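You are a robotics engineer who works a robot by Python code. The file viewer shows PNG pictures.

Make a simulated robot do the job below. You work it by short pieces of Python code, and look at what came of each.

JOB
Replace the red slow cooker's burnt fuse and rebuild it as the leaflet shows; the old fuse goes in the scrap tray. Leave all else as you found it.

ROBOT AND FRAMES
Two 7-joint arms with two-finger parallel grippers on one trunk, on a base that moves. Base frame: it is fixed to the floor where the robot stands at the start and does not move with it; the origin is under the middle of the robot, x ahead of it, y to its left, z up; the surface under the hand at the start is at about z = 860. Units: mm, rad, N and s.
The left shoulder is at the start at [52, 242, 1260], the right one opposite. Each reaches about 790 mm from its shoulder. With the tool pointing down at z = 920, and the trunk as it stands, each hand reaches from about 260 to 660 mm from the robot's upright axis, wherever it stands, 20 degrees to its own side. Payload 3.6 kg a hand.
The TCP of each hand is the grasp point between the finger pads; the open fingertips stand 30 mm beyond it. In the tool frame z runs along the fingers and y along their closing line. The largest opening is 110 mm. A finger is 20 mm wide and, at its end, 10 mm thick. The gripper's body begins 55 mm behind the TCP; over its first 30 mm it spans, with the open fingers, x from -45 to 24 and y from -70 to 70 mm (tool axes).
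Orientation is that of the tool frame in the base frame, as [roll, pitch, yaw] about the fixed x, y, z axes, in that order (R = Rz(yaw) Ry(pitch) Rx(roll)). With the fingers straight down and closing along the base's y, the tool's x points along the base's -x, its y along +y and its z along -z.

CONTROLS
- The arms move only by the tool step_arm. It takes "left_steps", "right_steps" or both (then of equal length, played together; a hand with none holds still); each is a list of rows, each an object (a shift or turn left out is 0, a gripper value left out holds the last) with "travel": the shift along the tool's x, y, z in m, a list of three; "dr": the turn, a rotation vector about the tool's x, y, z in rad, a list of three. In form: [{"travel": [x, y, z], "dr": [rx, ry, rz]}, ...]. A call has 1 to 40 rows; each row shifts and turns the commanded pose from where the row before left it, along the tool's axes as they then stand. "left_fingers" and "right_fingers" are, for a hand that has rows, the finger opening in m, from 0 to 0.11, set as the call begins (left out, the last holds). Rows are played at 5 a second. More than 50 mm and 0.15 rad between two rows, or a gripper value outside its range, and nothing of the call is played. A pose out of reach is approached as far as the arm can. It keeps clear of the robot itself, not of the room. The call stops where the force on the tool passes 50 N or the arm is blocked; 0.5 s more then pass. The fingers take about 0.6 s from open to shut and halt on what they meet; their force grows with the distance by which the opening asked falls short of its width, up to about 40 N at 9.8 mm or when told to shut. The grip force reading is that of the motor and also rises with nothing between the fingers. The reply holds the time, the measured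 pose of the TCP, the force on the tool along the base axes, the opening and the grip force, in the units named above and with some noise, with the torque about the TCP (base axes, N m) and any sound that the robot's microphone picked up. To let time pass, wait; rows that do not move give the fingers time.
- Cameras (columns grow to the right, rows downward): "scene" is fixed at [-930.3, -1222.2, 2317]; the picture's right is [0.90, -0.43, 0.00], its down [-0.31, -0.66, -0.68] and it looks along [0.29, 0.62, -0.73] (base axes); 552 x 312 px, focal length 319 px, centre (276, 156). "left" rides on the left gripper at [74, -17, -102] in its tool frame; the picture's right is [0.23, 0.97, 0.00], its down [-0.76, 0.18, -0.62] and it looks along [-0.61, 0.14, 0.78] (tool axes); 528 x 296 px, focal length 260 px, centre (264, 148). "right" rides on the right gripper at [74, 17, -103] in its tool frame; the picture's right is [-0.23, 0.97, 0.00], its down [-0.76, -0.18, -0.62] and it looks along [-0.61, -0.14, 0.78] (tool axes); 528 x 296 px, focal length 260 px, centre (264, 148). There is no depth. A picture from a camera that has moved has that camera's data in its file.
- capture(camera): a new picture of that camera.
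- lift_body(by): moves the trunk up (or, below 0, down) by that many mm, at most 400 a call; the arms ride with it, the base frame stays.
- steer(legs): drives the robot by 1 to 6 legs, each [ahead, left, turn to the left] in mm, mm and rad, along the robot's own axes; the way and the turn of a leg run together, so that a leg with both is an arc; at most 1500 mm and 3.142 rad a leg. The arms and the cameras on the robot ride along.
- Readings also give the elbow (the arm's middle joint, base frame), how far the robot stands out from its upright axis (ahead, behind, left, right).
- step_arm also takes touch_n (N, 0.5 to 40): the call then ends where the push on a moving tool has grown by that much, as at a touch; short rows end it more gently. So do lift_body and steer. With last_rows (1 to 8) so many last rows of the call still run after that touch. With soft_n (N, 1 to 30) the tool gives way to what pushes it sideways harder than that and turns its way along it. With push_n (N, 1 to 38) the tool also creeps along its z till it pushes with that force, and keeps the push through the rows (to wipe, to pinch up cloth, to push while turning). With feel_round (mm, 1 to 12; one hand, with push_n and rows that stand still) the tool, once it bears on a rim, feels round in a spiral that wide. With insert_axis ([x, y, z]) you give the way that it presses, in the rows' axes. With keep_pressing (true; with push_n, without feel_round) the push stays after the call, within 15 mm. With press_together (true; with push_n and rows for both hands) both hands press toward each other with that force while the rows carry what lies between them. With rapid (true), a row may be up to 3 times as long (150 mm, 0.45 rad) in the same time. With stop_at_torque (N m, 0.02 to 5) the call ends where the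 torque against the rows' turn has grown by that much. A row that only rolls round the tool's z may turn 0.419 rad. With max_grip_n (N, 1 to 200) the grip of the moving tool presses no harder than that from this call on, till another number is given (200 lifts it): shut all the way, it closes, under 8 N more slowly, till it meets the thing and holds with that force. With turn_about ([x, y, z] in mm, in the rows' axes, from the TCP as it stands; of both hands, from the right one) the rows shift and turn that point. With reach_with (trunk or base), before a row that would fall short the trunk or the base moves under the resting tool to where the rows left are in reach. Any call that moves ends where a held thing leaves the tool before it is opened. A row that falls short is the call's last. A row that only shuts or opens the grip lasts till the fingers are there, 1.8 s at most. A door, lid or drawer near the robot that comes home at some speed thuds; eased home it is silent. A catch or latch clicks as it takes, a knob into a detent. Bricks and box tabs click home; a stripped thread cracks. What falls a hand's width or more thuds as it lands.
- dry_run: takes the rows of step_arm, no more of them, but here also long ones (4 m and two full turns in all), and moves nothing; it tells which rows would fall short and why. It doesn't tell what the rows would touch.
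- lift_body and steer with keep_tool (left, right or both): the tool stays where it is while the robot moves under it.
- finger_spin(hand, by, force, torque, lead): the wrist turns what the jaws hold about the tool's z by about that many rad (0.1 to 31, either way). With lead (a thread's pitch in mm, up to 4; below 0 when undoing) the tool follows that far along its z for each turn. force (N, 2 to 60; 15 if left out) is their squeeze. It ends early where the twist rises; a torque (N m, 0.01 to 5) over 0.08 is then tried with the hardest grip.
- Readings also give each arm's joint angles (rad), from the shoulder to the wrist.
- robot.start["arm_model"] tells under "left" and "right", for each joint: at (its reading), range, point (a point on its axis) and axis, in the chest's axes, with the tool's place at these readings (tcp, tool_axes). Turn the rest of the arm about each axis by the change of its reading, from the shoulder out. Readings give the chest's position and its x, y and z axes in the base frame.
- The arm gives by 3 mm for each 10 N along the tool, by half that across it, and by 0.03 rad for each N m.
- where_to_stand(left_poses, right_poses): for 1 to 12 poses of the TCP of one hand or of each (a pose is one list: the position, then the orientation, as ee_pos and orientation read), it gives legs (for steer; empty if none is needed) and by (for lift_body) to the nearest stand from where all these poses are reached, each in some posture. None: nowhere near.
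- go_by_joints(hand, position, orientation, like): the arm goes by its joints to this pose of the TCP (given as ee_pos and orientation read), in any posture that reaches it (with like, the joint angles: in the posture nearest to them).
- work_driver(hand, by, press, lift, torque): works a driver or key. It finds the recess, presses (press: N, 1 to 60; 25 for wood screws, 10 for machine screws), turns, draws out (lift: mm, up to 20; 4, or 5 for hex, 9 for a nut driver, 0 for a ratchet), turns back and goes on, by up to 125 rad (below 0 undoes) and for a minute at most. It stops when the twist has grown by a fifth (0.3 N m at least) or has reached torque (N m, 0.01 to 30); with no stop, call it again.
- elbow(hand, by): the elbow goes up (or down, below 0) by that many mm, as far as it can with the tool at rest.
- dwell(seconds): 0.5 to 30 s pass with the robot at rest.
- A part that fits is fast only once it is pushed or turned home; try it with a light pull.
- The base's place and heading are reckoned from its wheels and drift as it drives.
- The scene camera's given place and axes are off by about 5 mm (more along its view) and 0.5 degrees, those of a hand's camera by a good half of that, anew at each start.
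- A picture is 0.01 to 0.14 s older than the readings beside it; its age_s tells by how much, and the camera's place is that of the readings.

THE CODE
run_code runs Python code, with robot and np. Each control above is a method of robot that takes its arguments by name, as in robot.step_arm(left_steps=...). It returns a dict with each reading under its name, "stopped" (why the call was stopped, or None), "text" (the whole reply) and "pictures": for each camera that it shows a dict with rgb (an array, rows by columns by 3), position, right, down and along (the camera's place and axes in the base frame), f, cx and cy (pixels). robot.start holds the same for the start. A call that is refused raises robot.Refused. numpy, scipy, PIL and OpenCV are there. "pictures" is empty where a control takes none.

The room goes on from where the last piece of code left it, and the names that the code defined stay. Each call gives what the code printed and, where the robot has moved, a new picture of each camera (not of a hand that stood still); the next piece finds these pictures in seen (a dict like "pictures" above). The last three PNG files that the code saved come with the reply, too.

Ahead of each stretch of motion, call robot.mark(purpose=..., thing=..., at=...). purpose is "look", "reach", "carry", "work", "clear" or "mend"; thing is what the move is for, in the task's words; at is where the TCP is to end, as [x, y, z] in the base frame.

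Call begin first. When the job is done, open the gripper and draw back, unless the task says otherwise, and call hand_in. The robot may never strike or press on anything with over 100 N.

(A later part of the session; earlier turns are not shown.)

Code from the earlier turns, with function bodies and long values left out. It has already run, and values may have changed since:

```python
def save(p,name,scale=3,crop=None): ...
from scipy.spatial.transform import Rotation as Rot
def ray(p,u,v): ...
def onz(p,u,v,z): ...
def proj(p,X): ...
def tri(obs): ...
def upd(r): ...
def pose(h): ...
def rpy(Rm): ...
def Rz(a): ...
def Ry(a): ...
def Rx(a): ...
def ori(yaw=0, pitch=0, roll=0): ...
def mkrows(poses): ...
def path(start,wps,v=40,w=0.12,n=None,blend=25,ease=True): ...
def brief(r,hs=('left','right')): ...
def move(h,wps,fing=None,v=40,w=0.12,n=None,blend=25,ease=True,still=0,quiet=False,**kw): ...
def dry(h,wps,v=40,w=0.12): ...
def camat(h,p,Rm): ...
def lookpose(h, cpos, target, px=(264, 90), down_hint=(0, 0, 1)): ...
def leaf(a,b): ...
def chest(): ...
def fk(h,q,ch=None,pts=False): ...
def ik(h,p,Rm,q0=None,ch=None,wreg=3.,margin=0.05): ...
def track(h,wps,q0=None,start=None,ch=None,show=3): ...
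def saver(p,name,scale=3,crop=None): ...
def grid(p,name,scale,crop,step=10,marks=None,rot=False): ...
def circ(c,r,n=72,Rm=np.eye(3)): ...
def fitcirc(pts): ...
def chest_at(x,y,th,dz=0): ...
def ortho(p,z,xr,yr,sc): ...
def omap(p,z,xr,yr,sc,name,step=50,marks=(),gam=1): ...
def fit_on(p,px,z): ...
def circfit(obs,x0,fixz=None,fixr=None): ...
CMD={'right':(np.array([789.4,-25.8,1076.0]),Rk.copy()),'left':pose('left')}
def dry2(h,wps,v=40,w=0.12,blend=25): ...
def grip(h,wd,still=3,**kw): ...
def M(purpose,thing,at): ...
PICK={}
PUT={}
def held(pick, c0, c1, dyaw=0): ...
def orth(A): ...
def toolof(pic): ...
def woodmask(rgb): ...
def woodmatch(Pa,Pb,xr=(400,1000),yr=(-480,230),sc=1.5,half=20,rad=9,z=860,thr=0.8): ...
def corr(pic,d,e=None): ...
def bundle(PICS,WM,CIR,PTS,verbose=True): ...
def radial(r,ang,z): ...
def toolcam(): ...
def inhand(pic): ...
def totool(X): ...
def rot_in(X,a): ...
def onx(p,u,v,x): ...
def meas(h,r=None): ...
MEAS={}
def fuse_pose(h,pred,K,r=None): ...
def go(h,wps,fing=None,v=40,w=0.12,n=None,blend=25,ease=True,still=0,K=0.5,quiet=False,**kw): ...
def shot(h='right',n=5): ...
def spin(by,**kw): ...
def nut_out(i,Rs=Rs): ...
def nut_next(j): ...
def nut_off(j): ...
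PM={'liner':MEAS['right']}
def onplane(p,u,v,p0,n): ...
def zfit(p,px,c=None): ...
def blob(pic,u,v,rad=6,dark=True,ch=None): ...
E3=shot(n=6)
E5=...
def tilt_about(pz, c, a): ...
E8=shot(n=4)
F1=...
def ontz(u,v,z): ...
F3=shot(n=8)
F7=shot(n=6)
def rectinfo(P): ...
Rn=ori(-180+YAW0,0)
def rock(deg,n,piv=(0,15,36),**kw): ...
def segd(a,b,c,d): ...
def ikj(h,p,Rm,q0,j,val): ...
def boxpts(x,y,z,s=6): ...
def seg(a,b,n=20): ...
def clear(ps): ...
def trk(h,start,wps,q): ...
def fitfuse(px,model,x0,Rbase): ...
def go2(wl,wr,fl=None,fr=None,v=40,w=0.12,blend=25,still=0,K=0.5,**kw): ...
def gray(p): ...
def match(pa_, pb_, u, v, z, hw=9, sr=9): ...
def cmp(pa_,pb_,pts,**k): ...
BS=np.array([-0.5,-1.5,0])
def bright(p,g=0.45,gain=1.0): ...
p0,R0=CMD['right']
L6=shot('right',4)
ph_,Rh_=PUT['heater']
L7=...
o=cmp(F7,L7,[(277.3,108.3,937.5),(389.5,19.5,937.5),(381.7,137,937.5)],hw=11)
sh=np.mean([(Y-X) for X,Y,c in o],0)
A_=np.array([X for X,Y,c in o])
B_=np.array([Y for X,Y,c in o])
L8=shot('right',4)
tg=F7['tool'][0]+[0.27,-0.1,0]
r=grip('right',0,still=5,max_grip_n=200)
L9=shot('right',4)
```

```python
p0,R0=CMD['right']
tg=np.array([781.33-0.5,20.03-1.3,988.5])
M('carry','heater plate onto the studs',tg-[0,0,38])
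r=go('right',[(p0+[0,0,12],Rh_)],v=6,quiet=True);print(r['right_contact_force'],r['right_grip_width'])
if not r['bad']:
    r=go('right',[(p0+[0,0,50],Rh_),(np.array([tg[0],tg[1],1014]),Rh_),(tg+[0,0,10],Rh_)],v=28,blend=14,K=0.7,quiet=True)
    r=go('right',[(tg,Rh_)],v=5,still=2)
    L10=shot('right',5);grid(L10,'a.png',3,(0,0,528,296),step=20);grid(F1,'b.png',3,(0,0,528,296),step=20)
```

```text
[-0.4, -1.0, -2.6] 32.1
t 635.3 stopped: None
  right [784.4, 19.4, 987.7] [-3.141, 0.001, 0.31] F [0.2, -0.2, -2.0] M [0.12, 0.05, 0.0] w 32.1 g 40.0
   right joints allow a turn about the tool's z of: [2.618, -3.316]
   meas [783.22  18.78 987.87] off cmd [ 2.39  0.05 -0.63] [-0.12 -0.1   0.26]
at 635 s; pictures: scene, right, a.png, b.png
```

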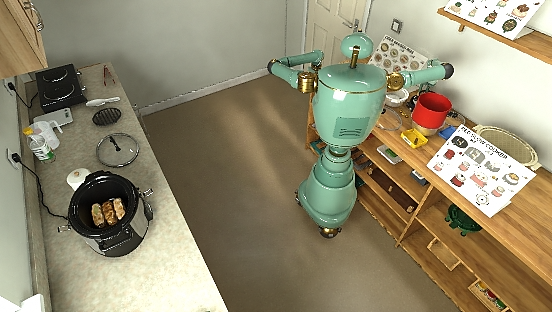

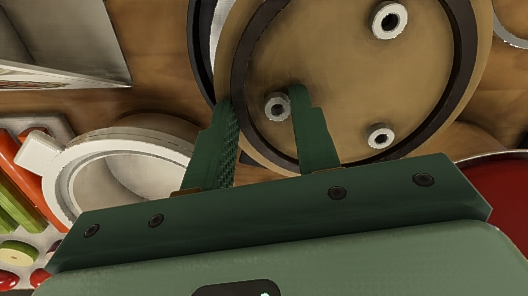

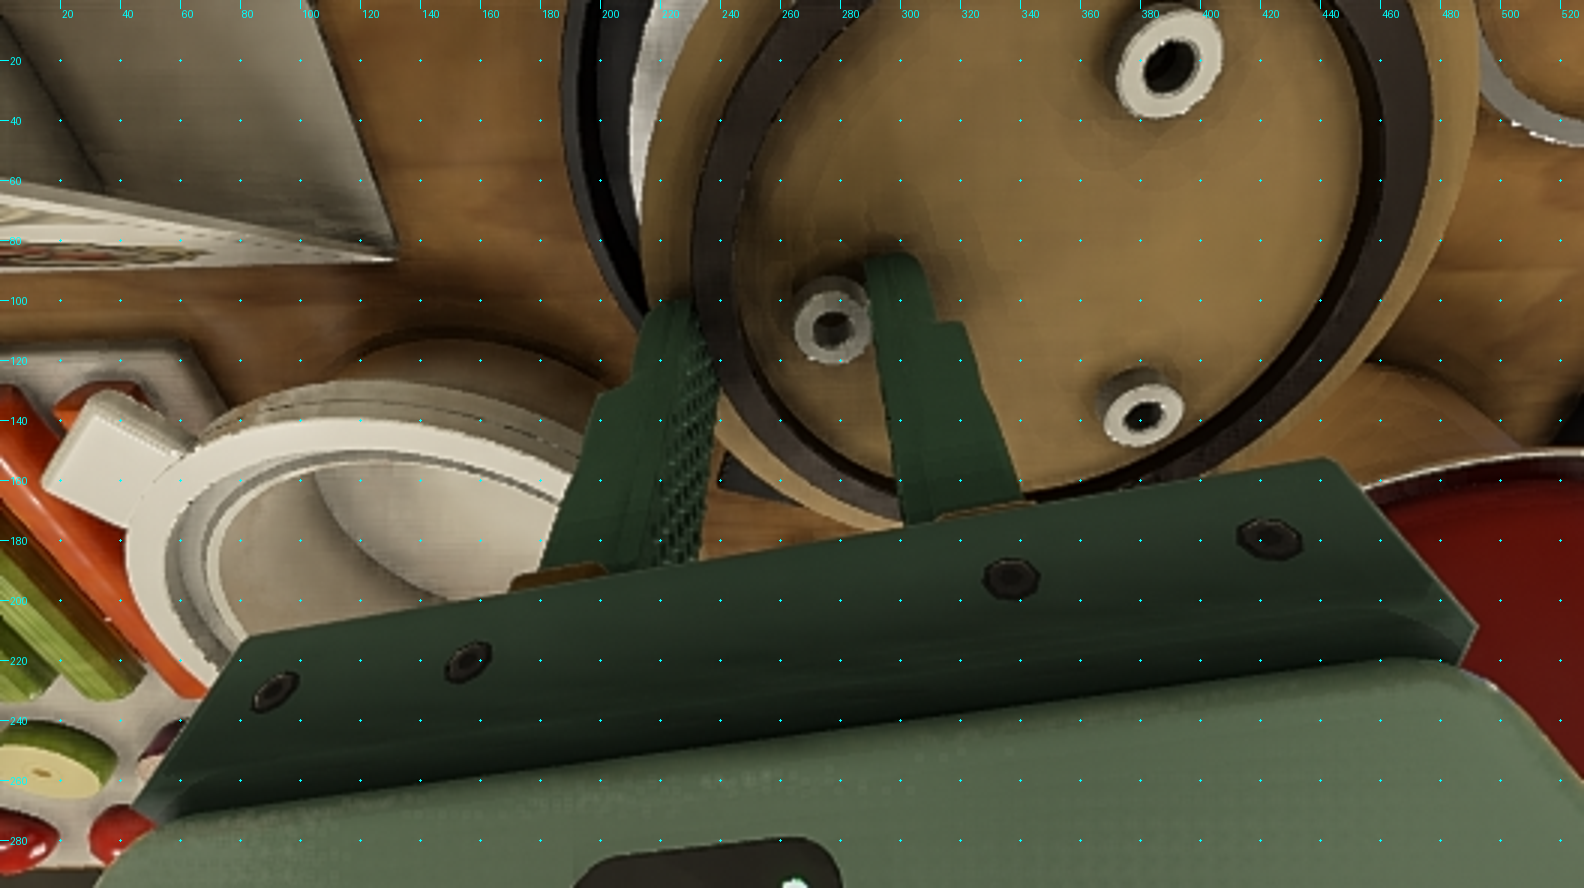

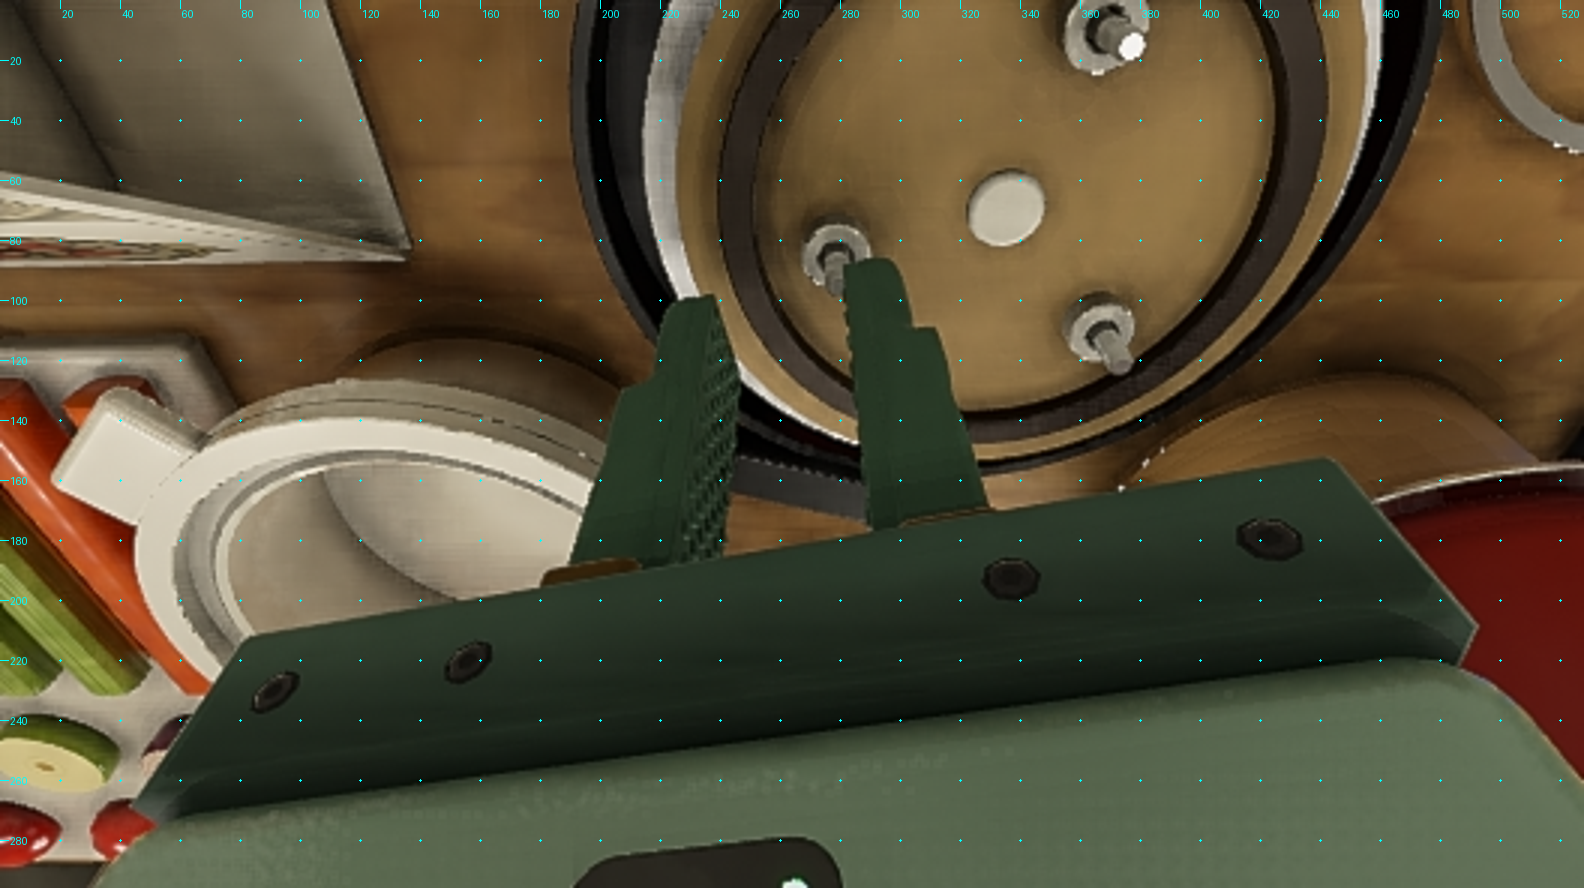

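```python
o=cmp(F1,L10,[(130,82,861),(38,62,861),(62,118,862),(500,35,872),(515,47,872),(25,155,934),(52,172,934),(14,255,875),(230,163,895)])
print('rim');cmp(F1,L10,[(193,30,895),(197,70,895)],hw=6)
good=[(X,Y) for X,Y,c in o[:8] if c>0.93]
def rigid2(A_,B_):
    ca,cb=A_.mean(0),B_.mean(0);a,b=A_-ca,B_-cb
    th=np.arctan2(np.sum(a[:,0]*b[:,1]-a[:,1]*b[:,0]),np.sum(a*b));Rm_=np.array([[np.cos(th),-np.sin(th)],[np.sin(th),np.cos(th)]])
    return (lambda P_:(np.atleast_2d(P_)[:,:2]-ca)@Rm_.T+cb),np.degrees(th),b-a@Rm_.T
T_,th,res=rigid2(np.array([g[0][:2] for g in good]),np.array([g[1][:2] for g in good]));print(th,res)
bF=np.array([onz(F1,u,v,925.5) for u,v in((278.7,85.3),(368.3,10),(366.7,111))])
sF=np.array([onz(F1,u,v,941.2) for u,v in((279,96),(377,15),(373,121.7))])
print('bush F1',bF,'studs',sF)
zb=L10['tool'][0][2]-24.6
bL=np.array([onz(L10,u,v,zb) for u,v in((277.5,109),(389.7,21),(381.2,138.2))])
want=T_(bF)+BS[:2];print('want',want,'have',bL[:,:2],'diff',want-bL[:,:2])
T2,th2,res2=rigid2(bL[:,:2],want);print('turn',th2,'tcp to',T2(L10['tool'][0]),L10['tool'][0])
```

```text
(130, 82, 861) [744.87 149.69] shift [ 0.39 -1.5 ] 0.92
   (38, 62, 861) [757.13 229.25] shift [ 0.87 -1.91] 1.0
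   (62, 118, 862) [697.52 230.14] shift [ 0.17 -1.85] 0.99
   (500, 35, 872) [ 818.96 -163.97] shift [ -5.44 -11.48] 0.58
   (515, 47, 872) [ 811.13 -182.39] shift [2.26 6.19] 0.81
   (25, 155, 934) [708.87 212.09] shift [ 0.45 -1.96] 1.0
   (52, 172, 934) [691.07 198.08] shift [ 0.45 -1.63] 0.98
   (14, 255, 875) [428.72 400.09] shift [ 1.02 -2.44] 0.99
   (230, 163, 895) [680.46  49.98] shift [-3.17  4.11] 0.74
rim
   (193, 30, 895) [806.91  77.44] shift [-4.37 -3.28] 0.99
   (197, 70, 895) [777.07  76.71] shift [ 0.92 -3.4 ] 0.99
0.03024124571042935 [[ 0.26 -0.01]
 [-0.43  0.09]
 [-0.16 -0.03]
 [-0.17  0.31]
 [ 0.5  -0.36]]
bush F1 [[784.03  13.49 925.5 ]
 [835.47 -32.69 925.5 ]
 [769.64 -54.12 925.5 ]] studs [[783.84  13.86 941.2 ]
 [835.96 -32.36 941.2 ]
 [770.27 -53.54 941.2 ]]
want [[784.25  10.1 ]
 [835.71 -36.06]
 [769.89 -57.52]] have [[785.87  10.32]
 [836.86 -36.95]
 [770.12 -57.34]] diff [[-1.62 -0.22]
 [-1.15  0.89]
 [-0.23 -0.18]]
turn 1.0443197628038776 tcp to [[781.37  18.67]] [783.22  18.78 987.87]
at 635 s; pictures: none, as the robot has not moved
```

```python
p0,R0=MEAS['right'];CMD['right']=MEAS['right']
R1_=Rz(1.0)@R0;tg=np.array([781.6,19.0,949.5])
r=go('right',[(np.r_[tg[:2],986],R1_),(np.r_[tg[:2],985],R1_),(tg,R1_)],v=3.0,w=0.02,blend=0,ease=False,touch_n=4)
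L11=shot('right',3);grid(L11,'a.png',4,(200,0,450,180),step=10)
```

```text
t 638.5 stopped: None
  right [780.9, 19.1, 949.8] [-3.138, -0.003, 0.334] F [-0.2, -0.4, -3.1] M [0.11, 0.06, 0.05] w 32.1 g 39.9
   right joints allow a turn about the tool's z of: [2.618, -3.316]
   meas [780.85  18.9  950.23] off cmd [-0.75 -0.1   0.73] [ 0.19  0.21 -0.34]
at 639 s; pictures: scene, right, a.png
```

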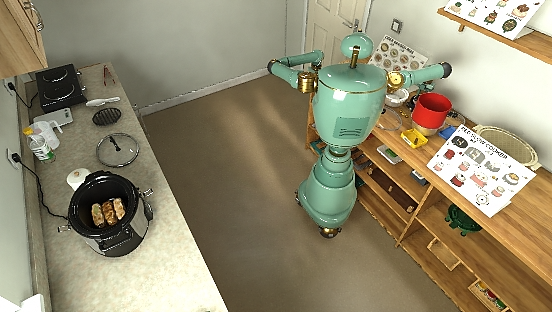

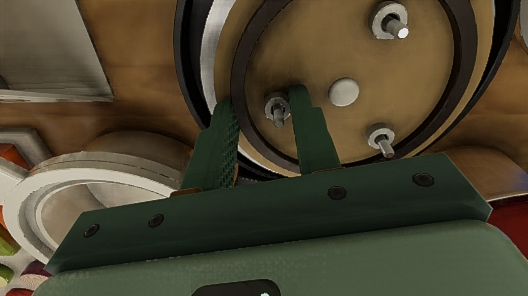

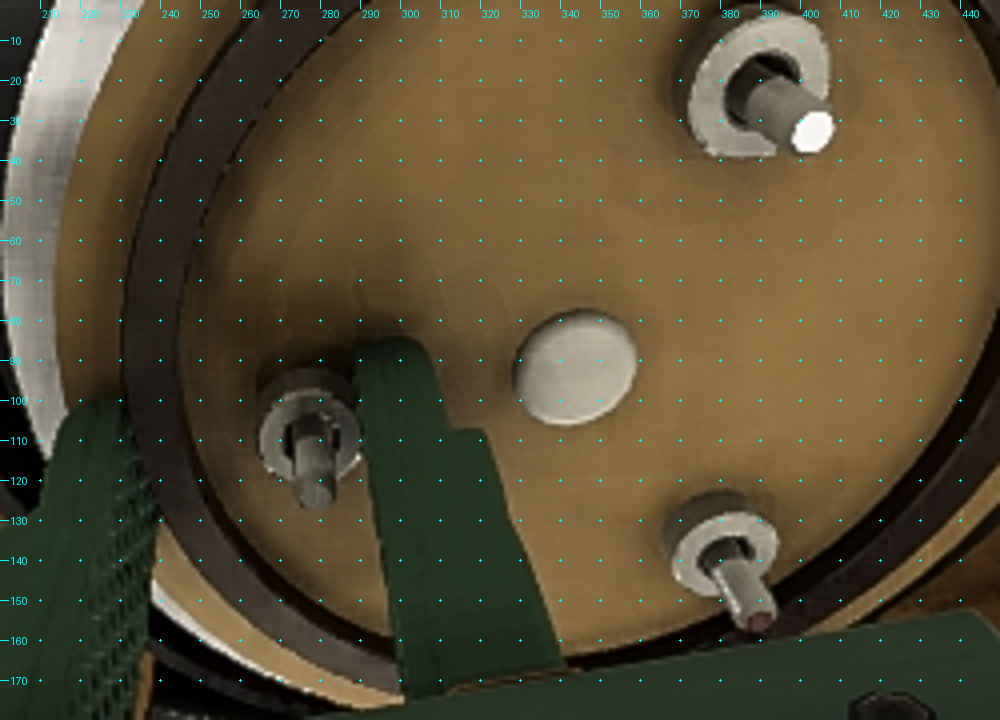

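```python
p0,R0=CMD['right']
r=go('right',[(p0+[0,0,-2.4],R0)],n=3,ease=False,touch_n=3,still=1)
print(PUT['shell'],rpy(PUT['shell'][1]) if callable(rpy) else '',PM['shell'],PICK['shell'])
for n_ in ('E1','E2','E3','E4','E5','E6','E7','E8'): print(n_,globals()[n_]['tool'][0],np.degrees(Rot.from_matrix(Rn.T@globals()[n_]['tool'][1]).as_rotvec()))
grid(E3,'a.png',3,(0,0,528,296),step=20);grid(E5,'b.png',3,(0,0,528,296),step=20);grid(E8,'c.png',3,(0,0,528,296),step=20)
```

```text
t 639.5 stopped: stopped in row 3 (right hand): the force on the tool changed by as much as was asked; the commanded pose now lies on the row's line, as far along as the tool got
  right [780.5, 18.6, 949.5] [-3.139, -0.003, 0.334] F [-0.9, -0.9, -1.6] M [0.08, 0.03, 0.0] w 32.1 g 40.0
   right joints allow a turn about the tool's z of: [2.618, -3.316] | stopped in row 3 (right hand): the force on the tool changed by as much as was asked; the commanded pose now lies on the row's line, as far along as the tool got
   meas [780.47  18.42 949.92] off cmd [-0.76 -0.53  2.46] [ 0.01  0.1  -0.16]
(array([ 674.07, -285.7 , 1082.13]), array([[ 0.95,  0.31, -0.01],
       [ 0.31, -0.95,  0.01],
       [-0.  , -0.01, -1.  ]])) [-3.12998202063655, 0.003060113015493693, 0.31983125713215355] (array([ 775.99, -120.25, 1014.42]), array([[ 0.98, -0.21, -0.01],
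       [-0.21, -0.98, -0.  ],
       [-0.01,  0.  , -1.  ]])) (array([ 776.82, -119.97, 1014.85]), array([[ 0.98, -0.2 , -0.  ],
       [-0.2 , -0.98, -0.  ],
       [-0.  ,  0.  , -1.  ]]))
E1 [ 806.83  -23.37 1078.47] [-0.21 -0.3   0.33]
E2 [ 779.17 -119.3  1015.1 ] [ 0.21  0.32 -0.25]
E3 [ 775.99 -120.25 1014.42] [-0.17 -0.33  0.3 ]
E4 [ 775.95 -121.91 1032.28] [-0.34 -0.3   0.37]
E5 [ 775.37 -121.   1120.85] [ 0.05 -0.07  0.16]
E6 [ 675.29 -287.28 1090.97] [  1.24  -0.1  -29.79]
E7 [ 674.11 -285.66 1081.79] [  0.88  -0.56 -30.12]
E8 [ 674.96 -285.3  1081.99] [  0.79  -0.56 -30.04]
at 640 s; pictures: scene, a.png, b.png, c.png
```

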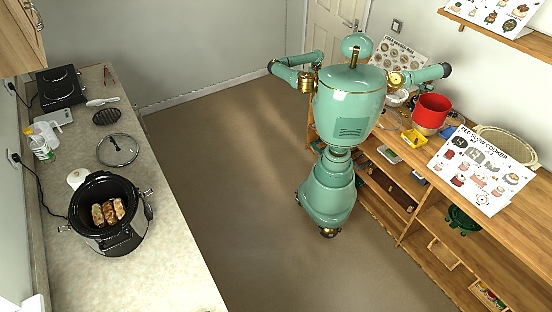

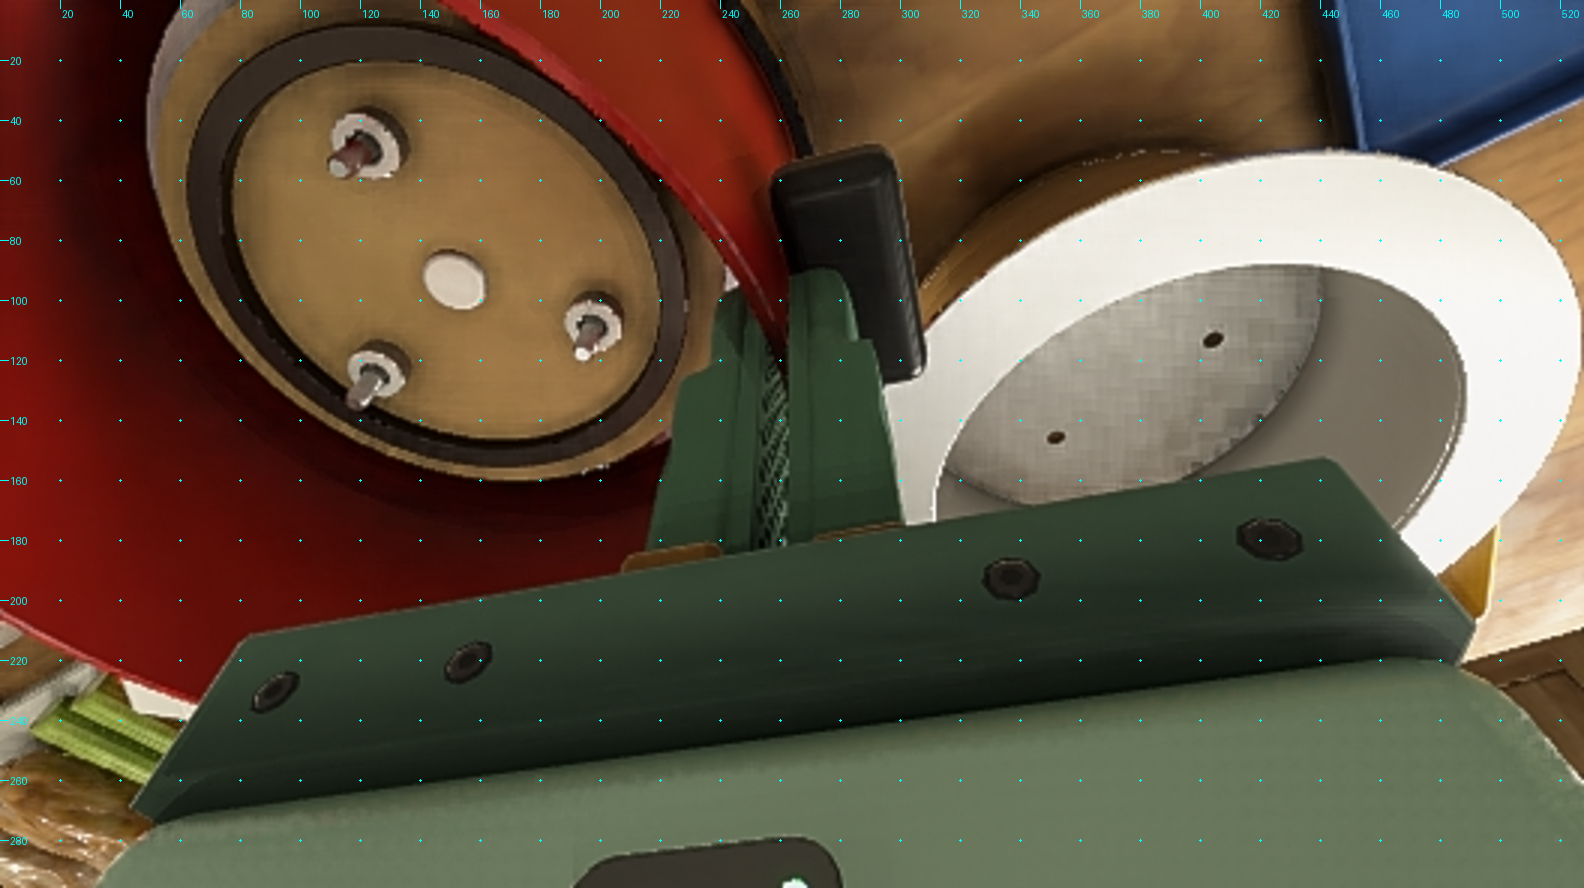

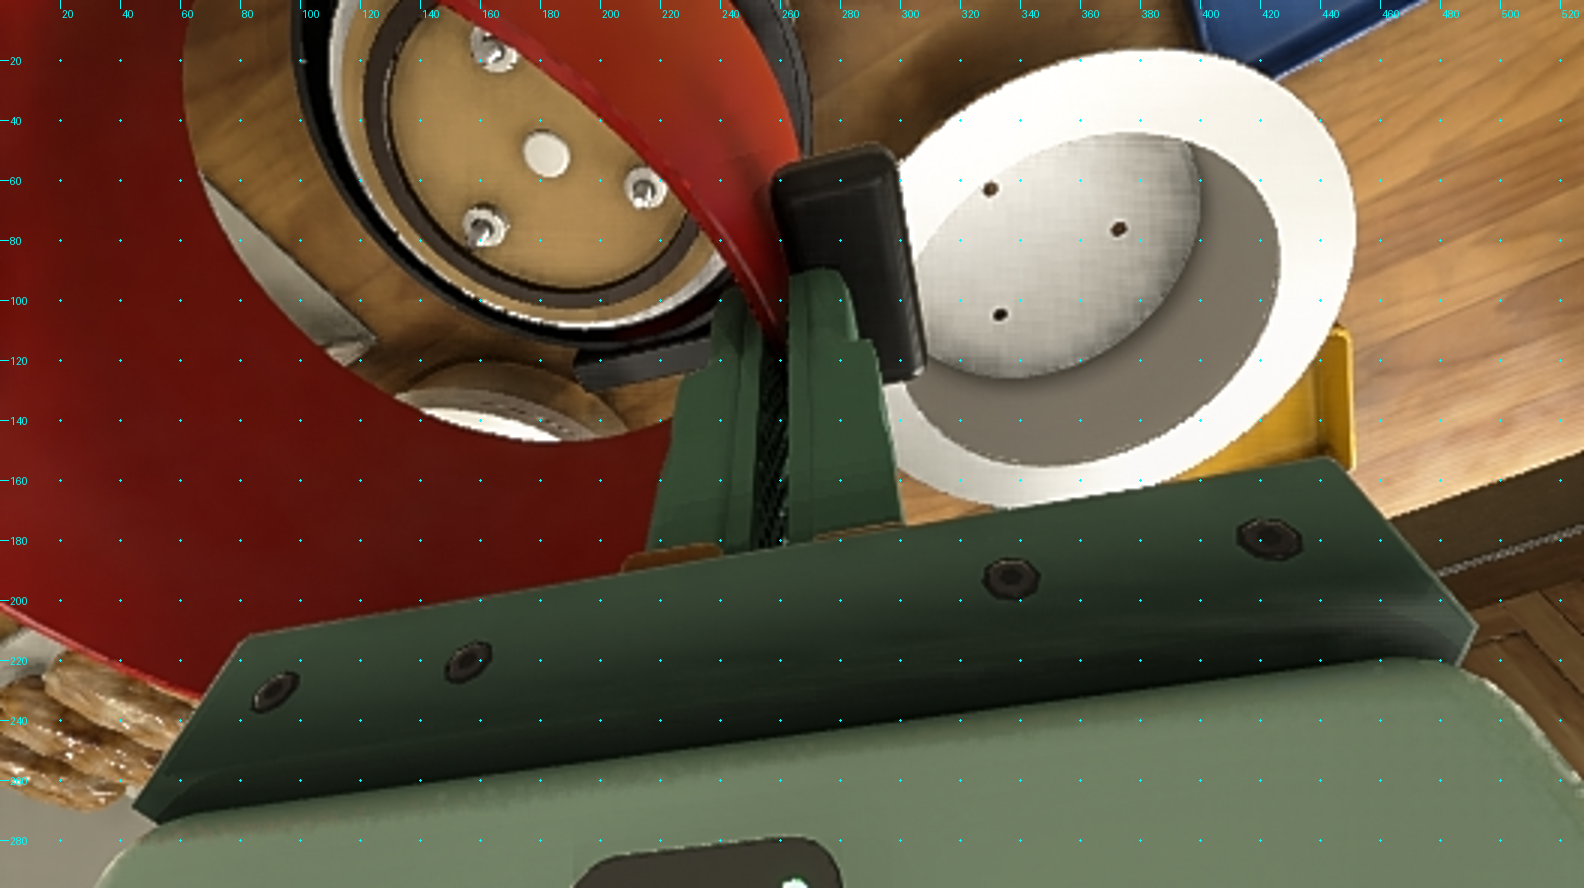

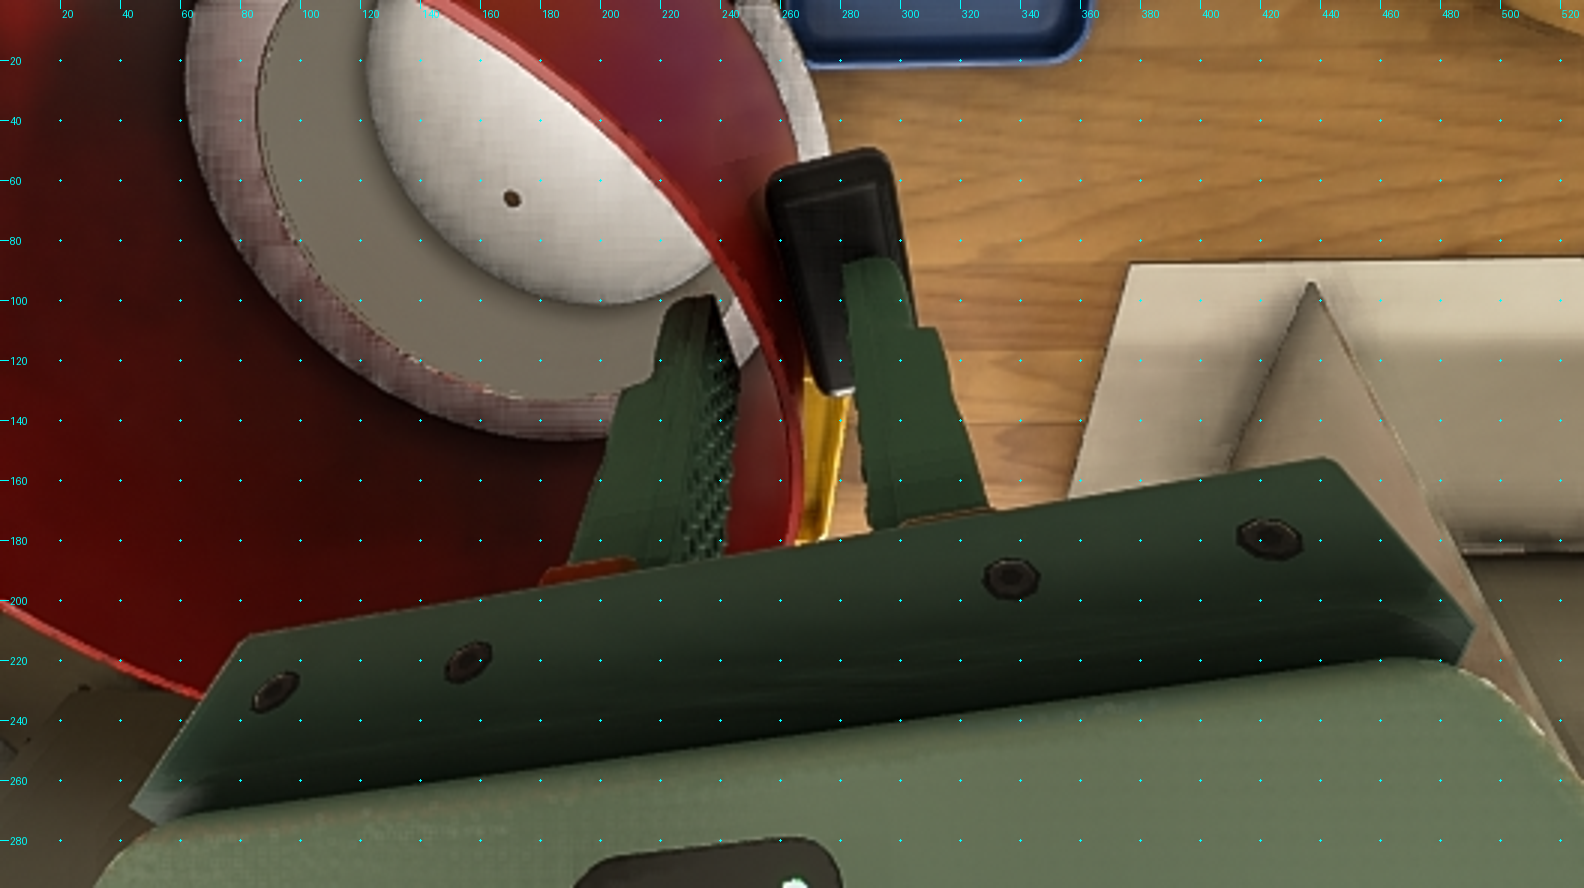

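```python
p0,R0=CMD['right']
M('clear','heater plate',p0+[0,0,45])
r=grip('right',42,still=3,quiet=True)
r=go('right',[(p0+[0,0,45],R0)],v=22,quiet=True,K=0.7)
L12=shot('right',4)
psh,Rsh=PUT['shell'];psh=np.array([674.5,-285.4,1082.0]);Rsh=ori(-161.7)
if not r['bad']:
    M('reach','red shell',psh)
    wps=[(p0+[-3,-20,110],Rsh),(np.array([752,-95,1130.]),Rsh),(np.array([682,-272,1138.]),Rsh),(psh+[0,0,30],Rsh)]
    if dry2('right',wps,blend=20):
        r=go('right',wps,fing=26,v=36,blend=20,still=1,K=0.7)
        N1=shot('right',4)
        grid(L12,'a.png',3,(0,0,528,296),step=20);grid(N1,'b.png',3,(0,0,528,296),step=20)
        cmp(E8,N1,[(290,55,1044),(260,60,1044),(170.5,66,866),(377,89,861),(437,96,861)])
```

```text
t 644.7 stopped: None
  right [673.8, -286.9, 1111.7] [-3.141, 0.001, 0.321] F [1.2, 0.1, 0.4] M [-0.05, 0.01, -0.01] w 25.4 g 0.0
   right joints allow a turn about the tool's z of: [5.236, -2.618]
   meas [ 673.73 -286.57 1111.48] off cmd [-0.77 -1.17 -0.52] [ 0.03 -0.05 -0.07]
   (290, 55, 1044) [ 704.63 -297.48] shift [ 0.3  -0.24] 0.96
   (260, 60, 1044) [ 700.29 -281.07] shift [-0.05  0.56] 0.94
   (170.5, 66, 866) [ 616.37 -168.07] shift [ 0.72 -0.73] 0.98
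   (377, 89, 861) [ 607.76 -443.25] shift [ 0.75 -0.07] 0.98
   (437, 96, 861) [ 605.29 -528.98] shift [0.76 0.04] 0.95
at 645 s; pictures: scene, right, a.png, b.png
```

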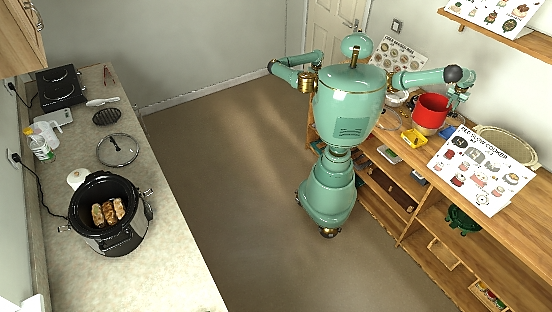

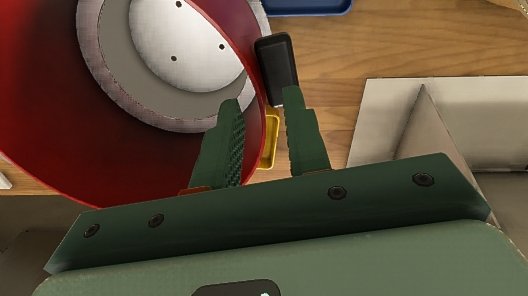

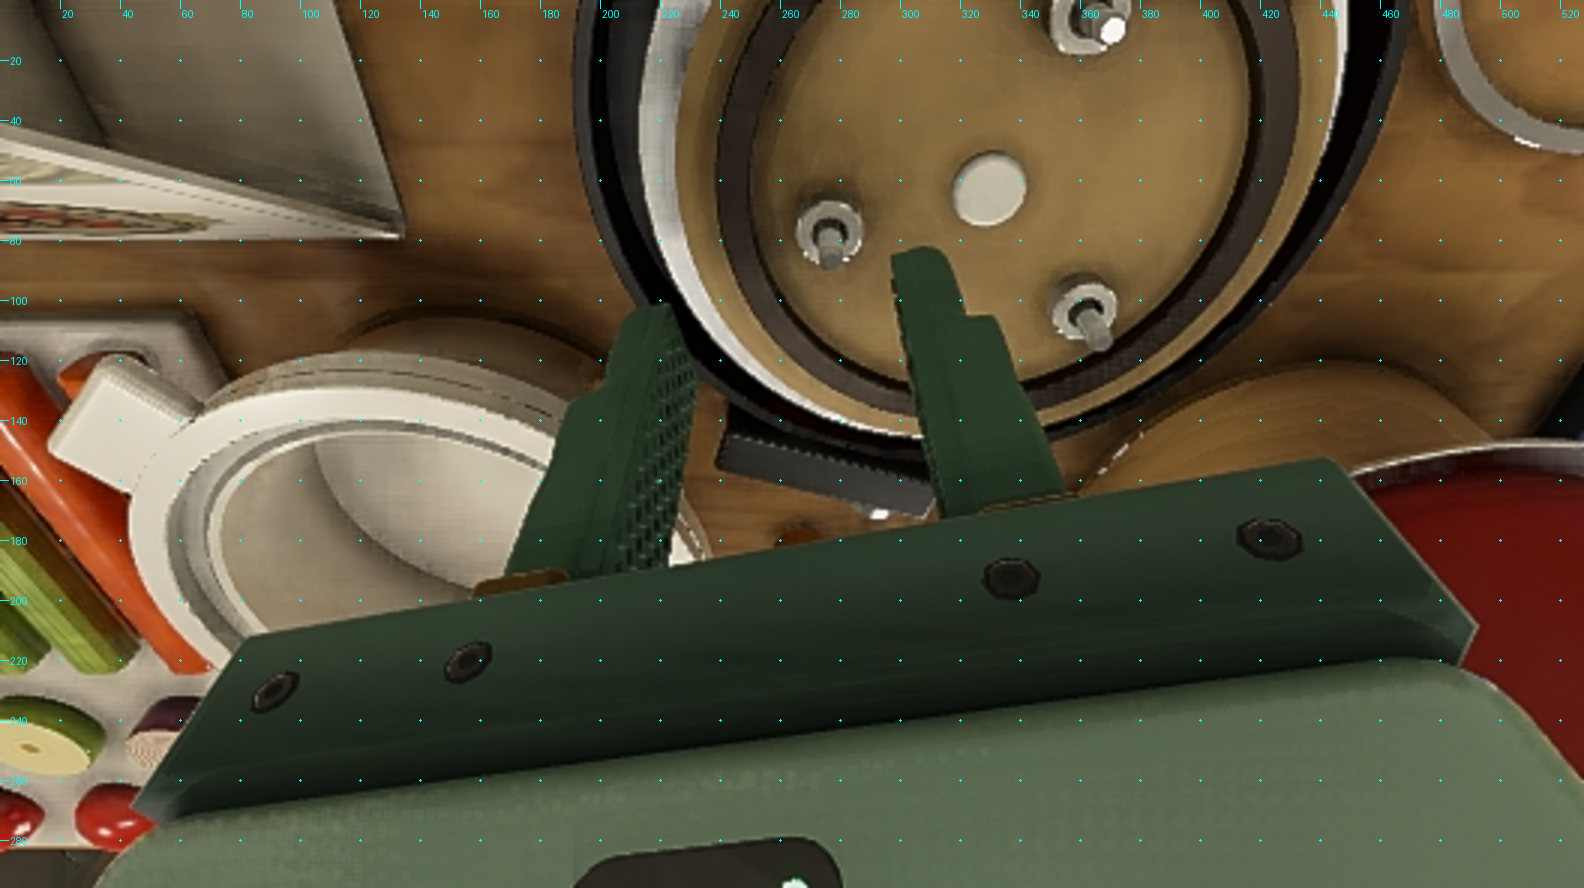

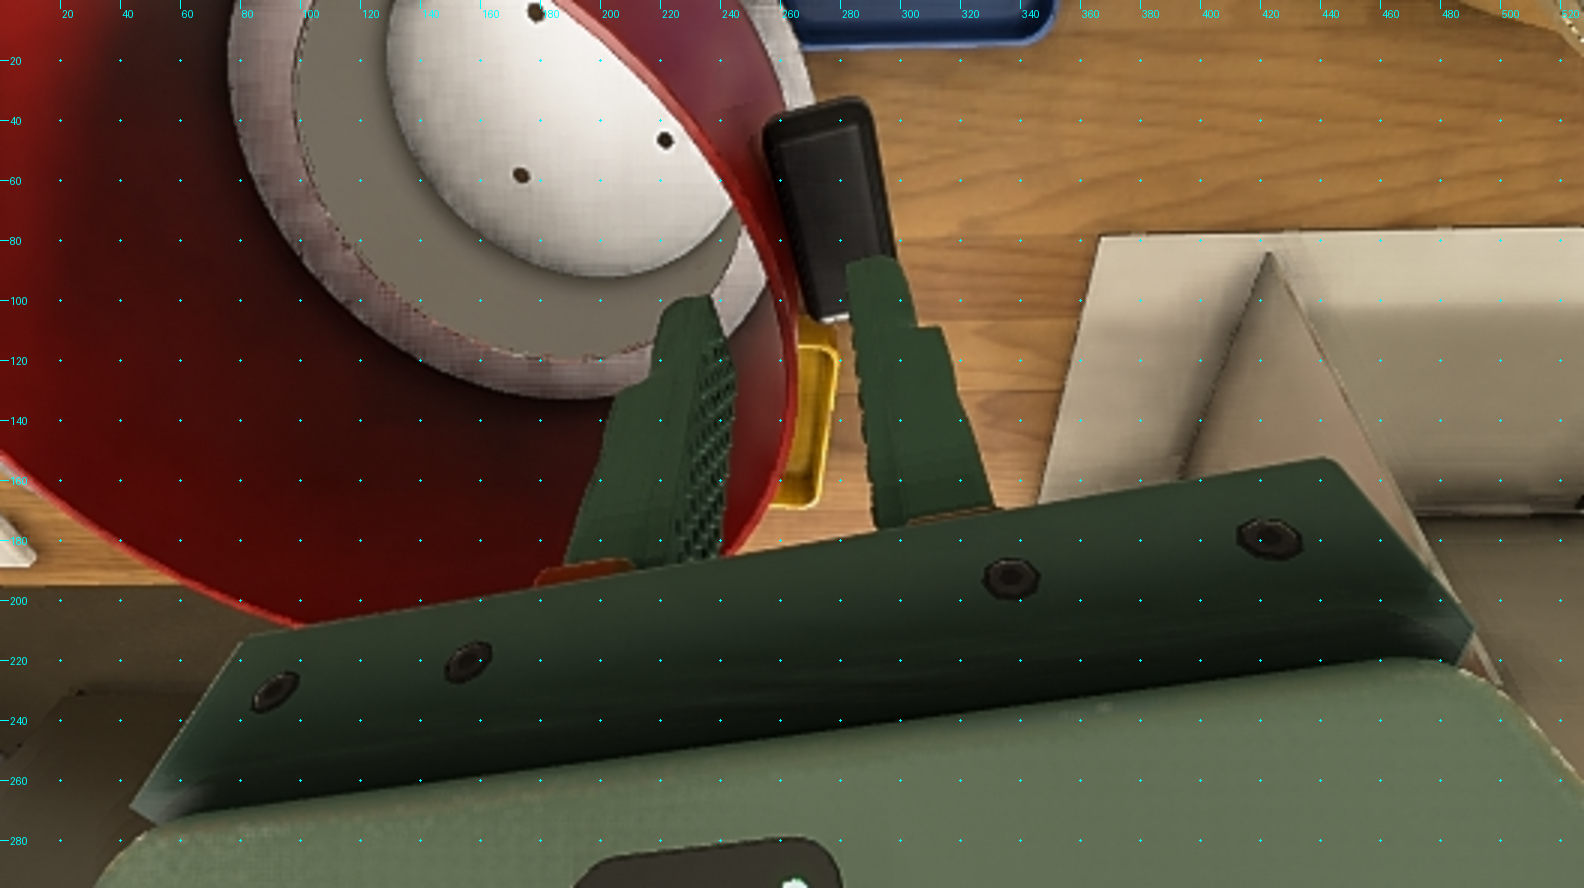

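```python
CMD['right']=MEAS['right']
tg=np.array([675.0,-285.2,1081.6])
r=go('right',[(tg,Rsh)],v=8,touch_n=4,still=1)
if not r['bad']:
    r=grip('right',0,still=4)
    N2=shot('right',4);grid(N2,'b.png',3,(0,0,528,296),step=20)
```

```text
t 646.4 stopped: None
  right [674.2, -286.2, 1083.0] [3.14, 0.001, 0.319] F [-0.4, 0.5, 0.4] M [0.0, 0.0, 0.0] w 25.4 g 0.0
   right joints allow a turn about the tool's z of: [5.061, -2.793]
   meas [ 674.43 -286.68 1083.2 ] off cmd [-0.57 -1.48  1.6 ] [-0.06 -0.03 -0.03]
t 647.6 stopped: None
  right [674.3, -286.1, 1083.0] [-3.141, 0.001, 0.319] F [-0.3, -0.7, 1.2] M [0.0, -0.02, 0.0] w 3.0 g 40.1
   right joints allow a turn about the tool's z of: [5.061, -2.793]
   meas [ 674.53 -286.61 1083.25] off cmd [-0.18 -0.67  0.85] [ 0.04 -0.01 -0.02]
at 648 s; pictures: scene, right, b.png
```

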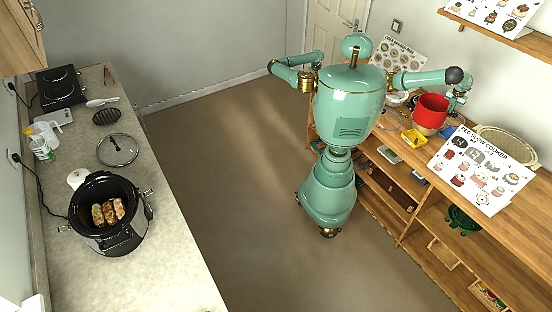

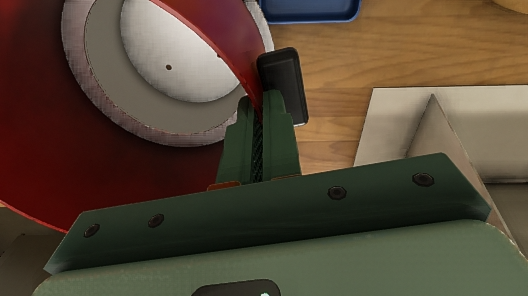

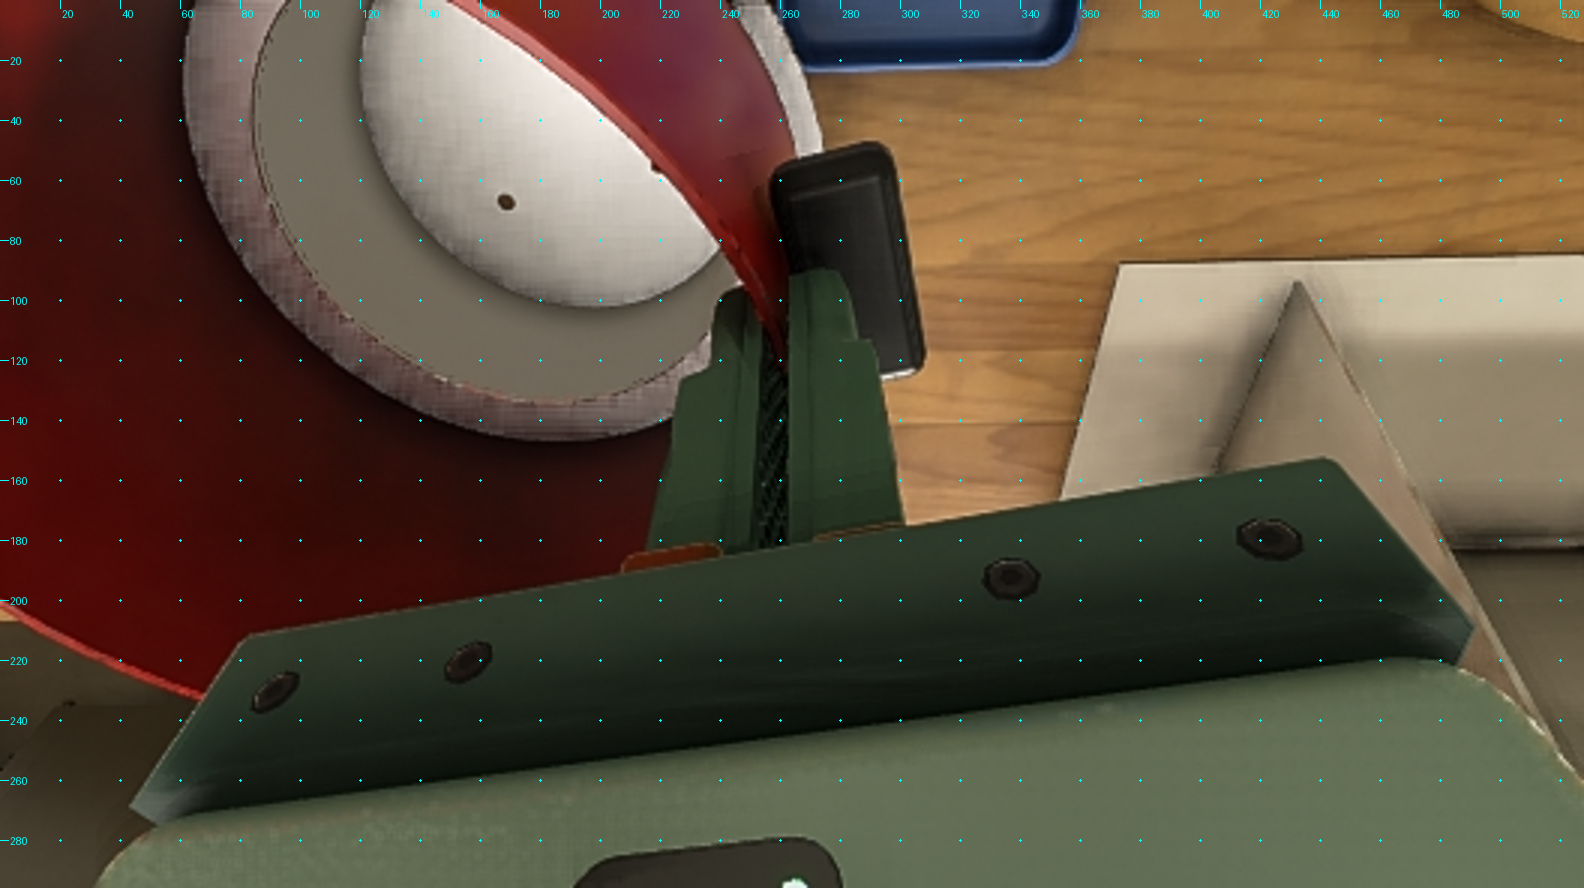

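```python
p0,R0=CMD['right']
tg=np.array([775.5,-121.7,1105.])
M('carry','red shell onto the base',[775.5,-121.7,1015])
r=go('right',[(p0+[0,0,14],R0)],v=7,quiet=True);print(r['right_contact_force'],r['right_moment'],r['right_grip_width'])
if not r['bad']:
    wps=[(p0+[0,0,40],R0),(np.array([tg[0],tg[1],1124]),Rn),(tg,Rn)]
    r=go('right',wps,v=24,w=0.07,blend=12,K=0.7,still=2)
    N3=shot('right',5);grid(N3,'b.png',3,(0,0,528,296),step=20)
```

```text
[-0.1, 0.7, -4.5] [-0.38, -0.14, 0.03] 3.0
t 651.7 stopped: None
  right [776.7, -121.7, 1104.4] [3.141, 0.01, -0.207] F [0.0, 0.4, -4.4] M [-0.43, 0.06, 0.02] w 3.0 g 40.3
   right joints allow a turn about the tool's z of: [2.443, -3.491]
   meas [ 776.96 -122.03 1104.64] off cmd [ 1.46 -0.33 -0.36] [-0.   -0.58  0.07]
at 652 s; pictures: scene, right, b.png
```

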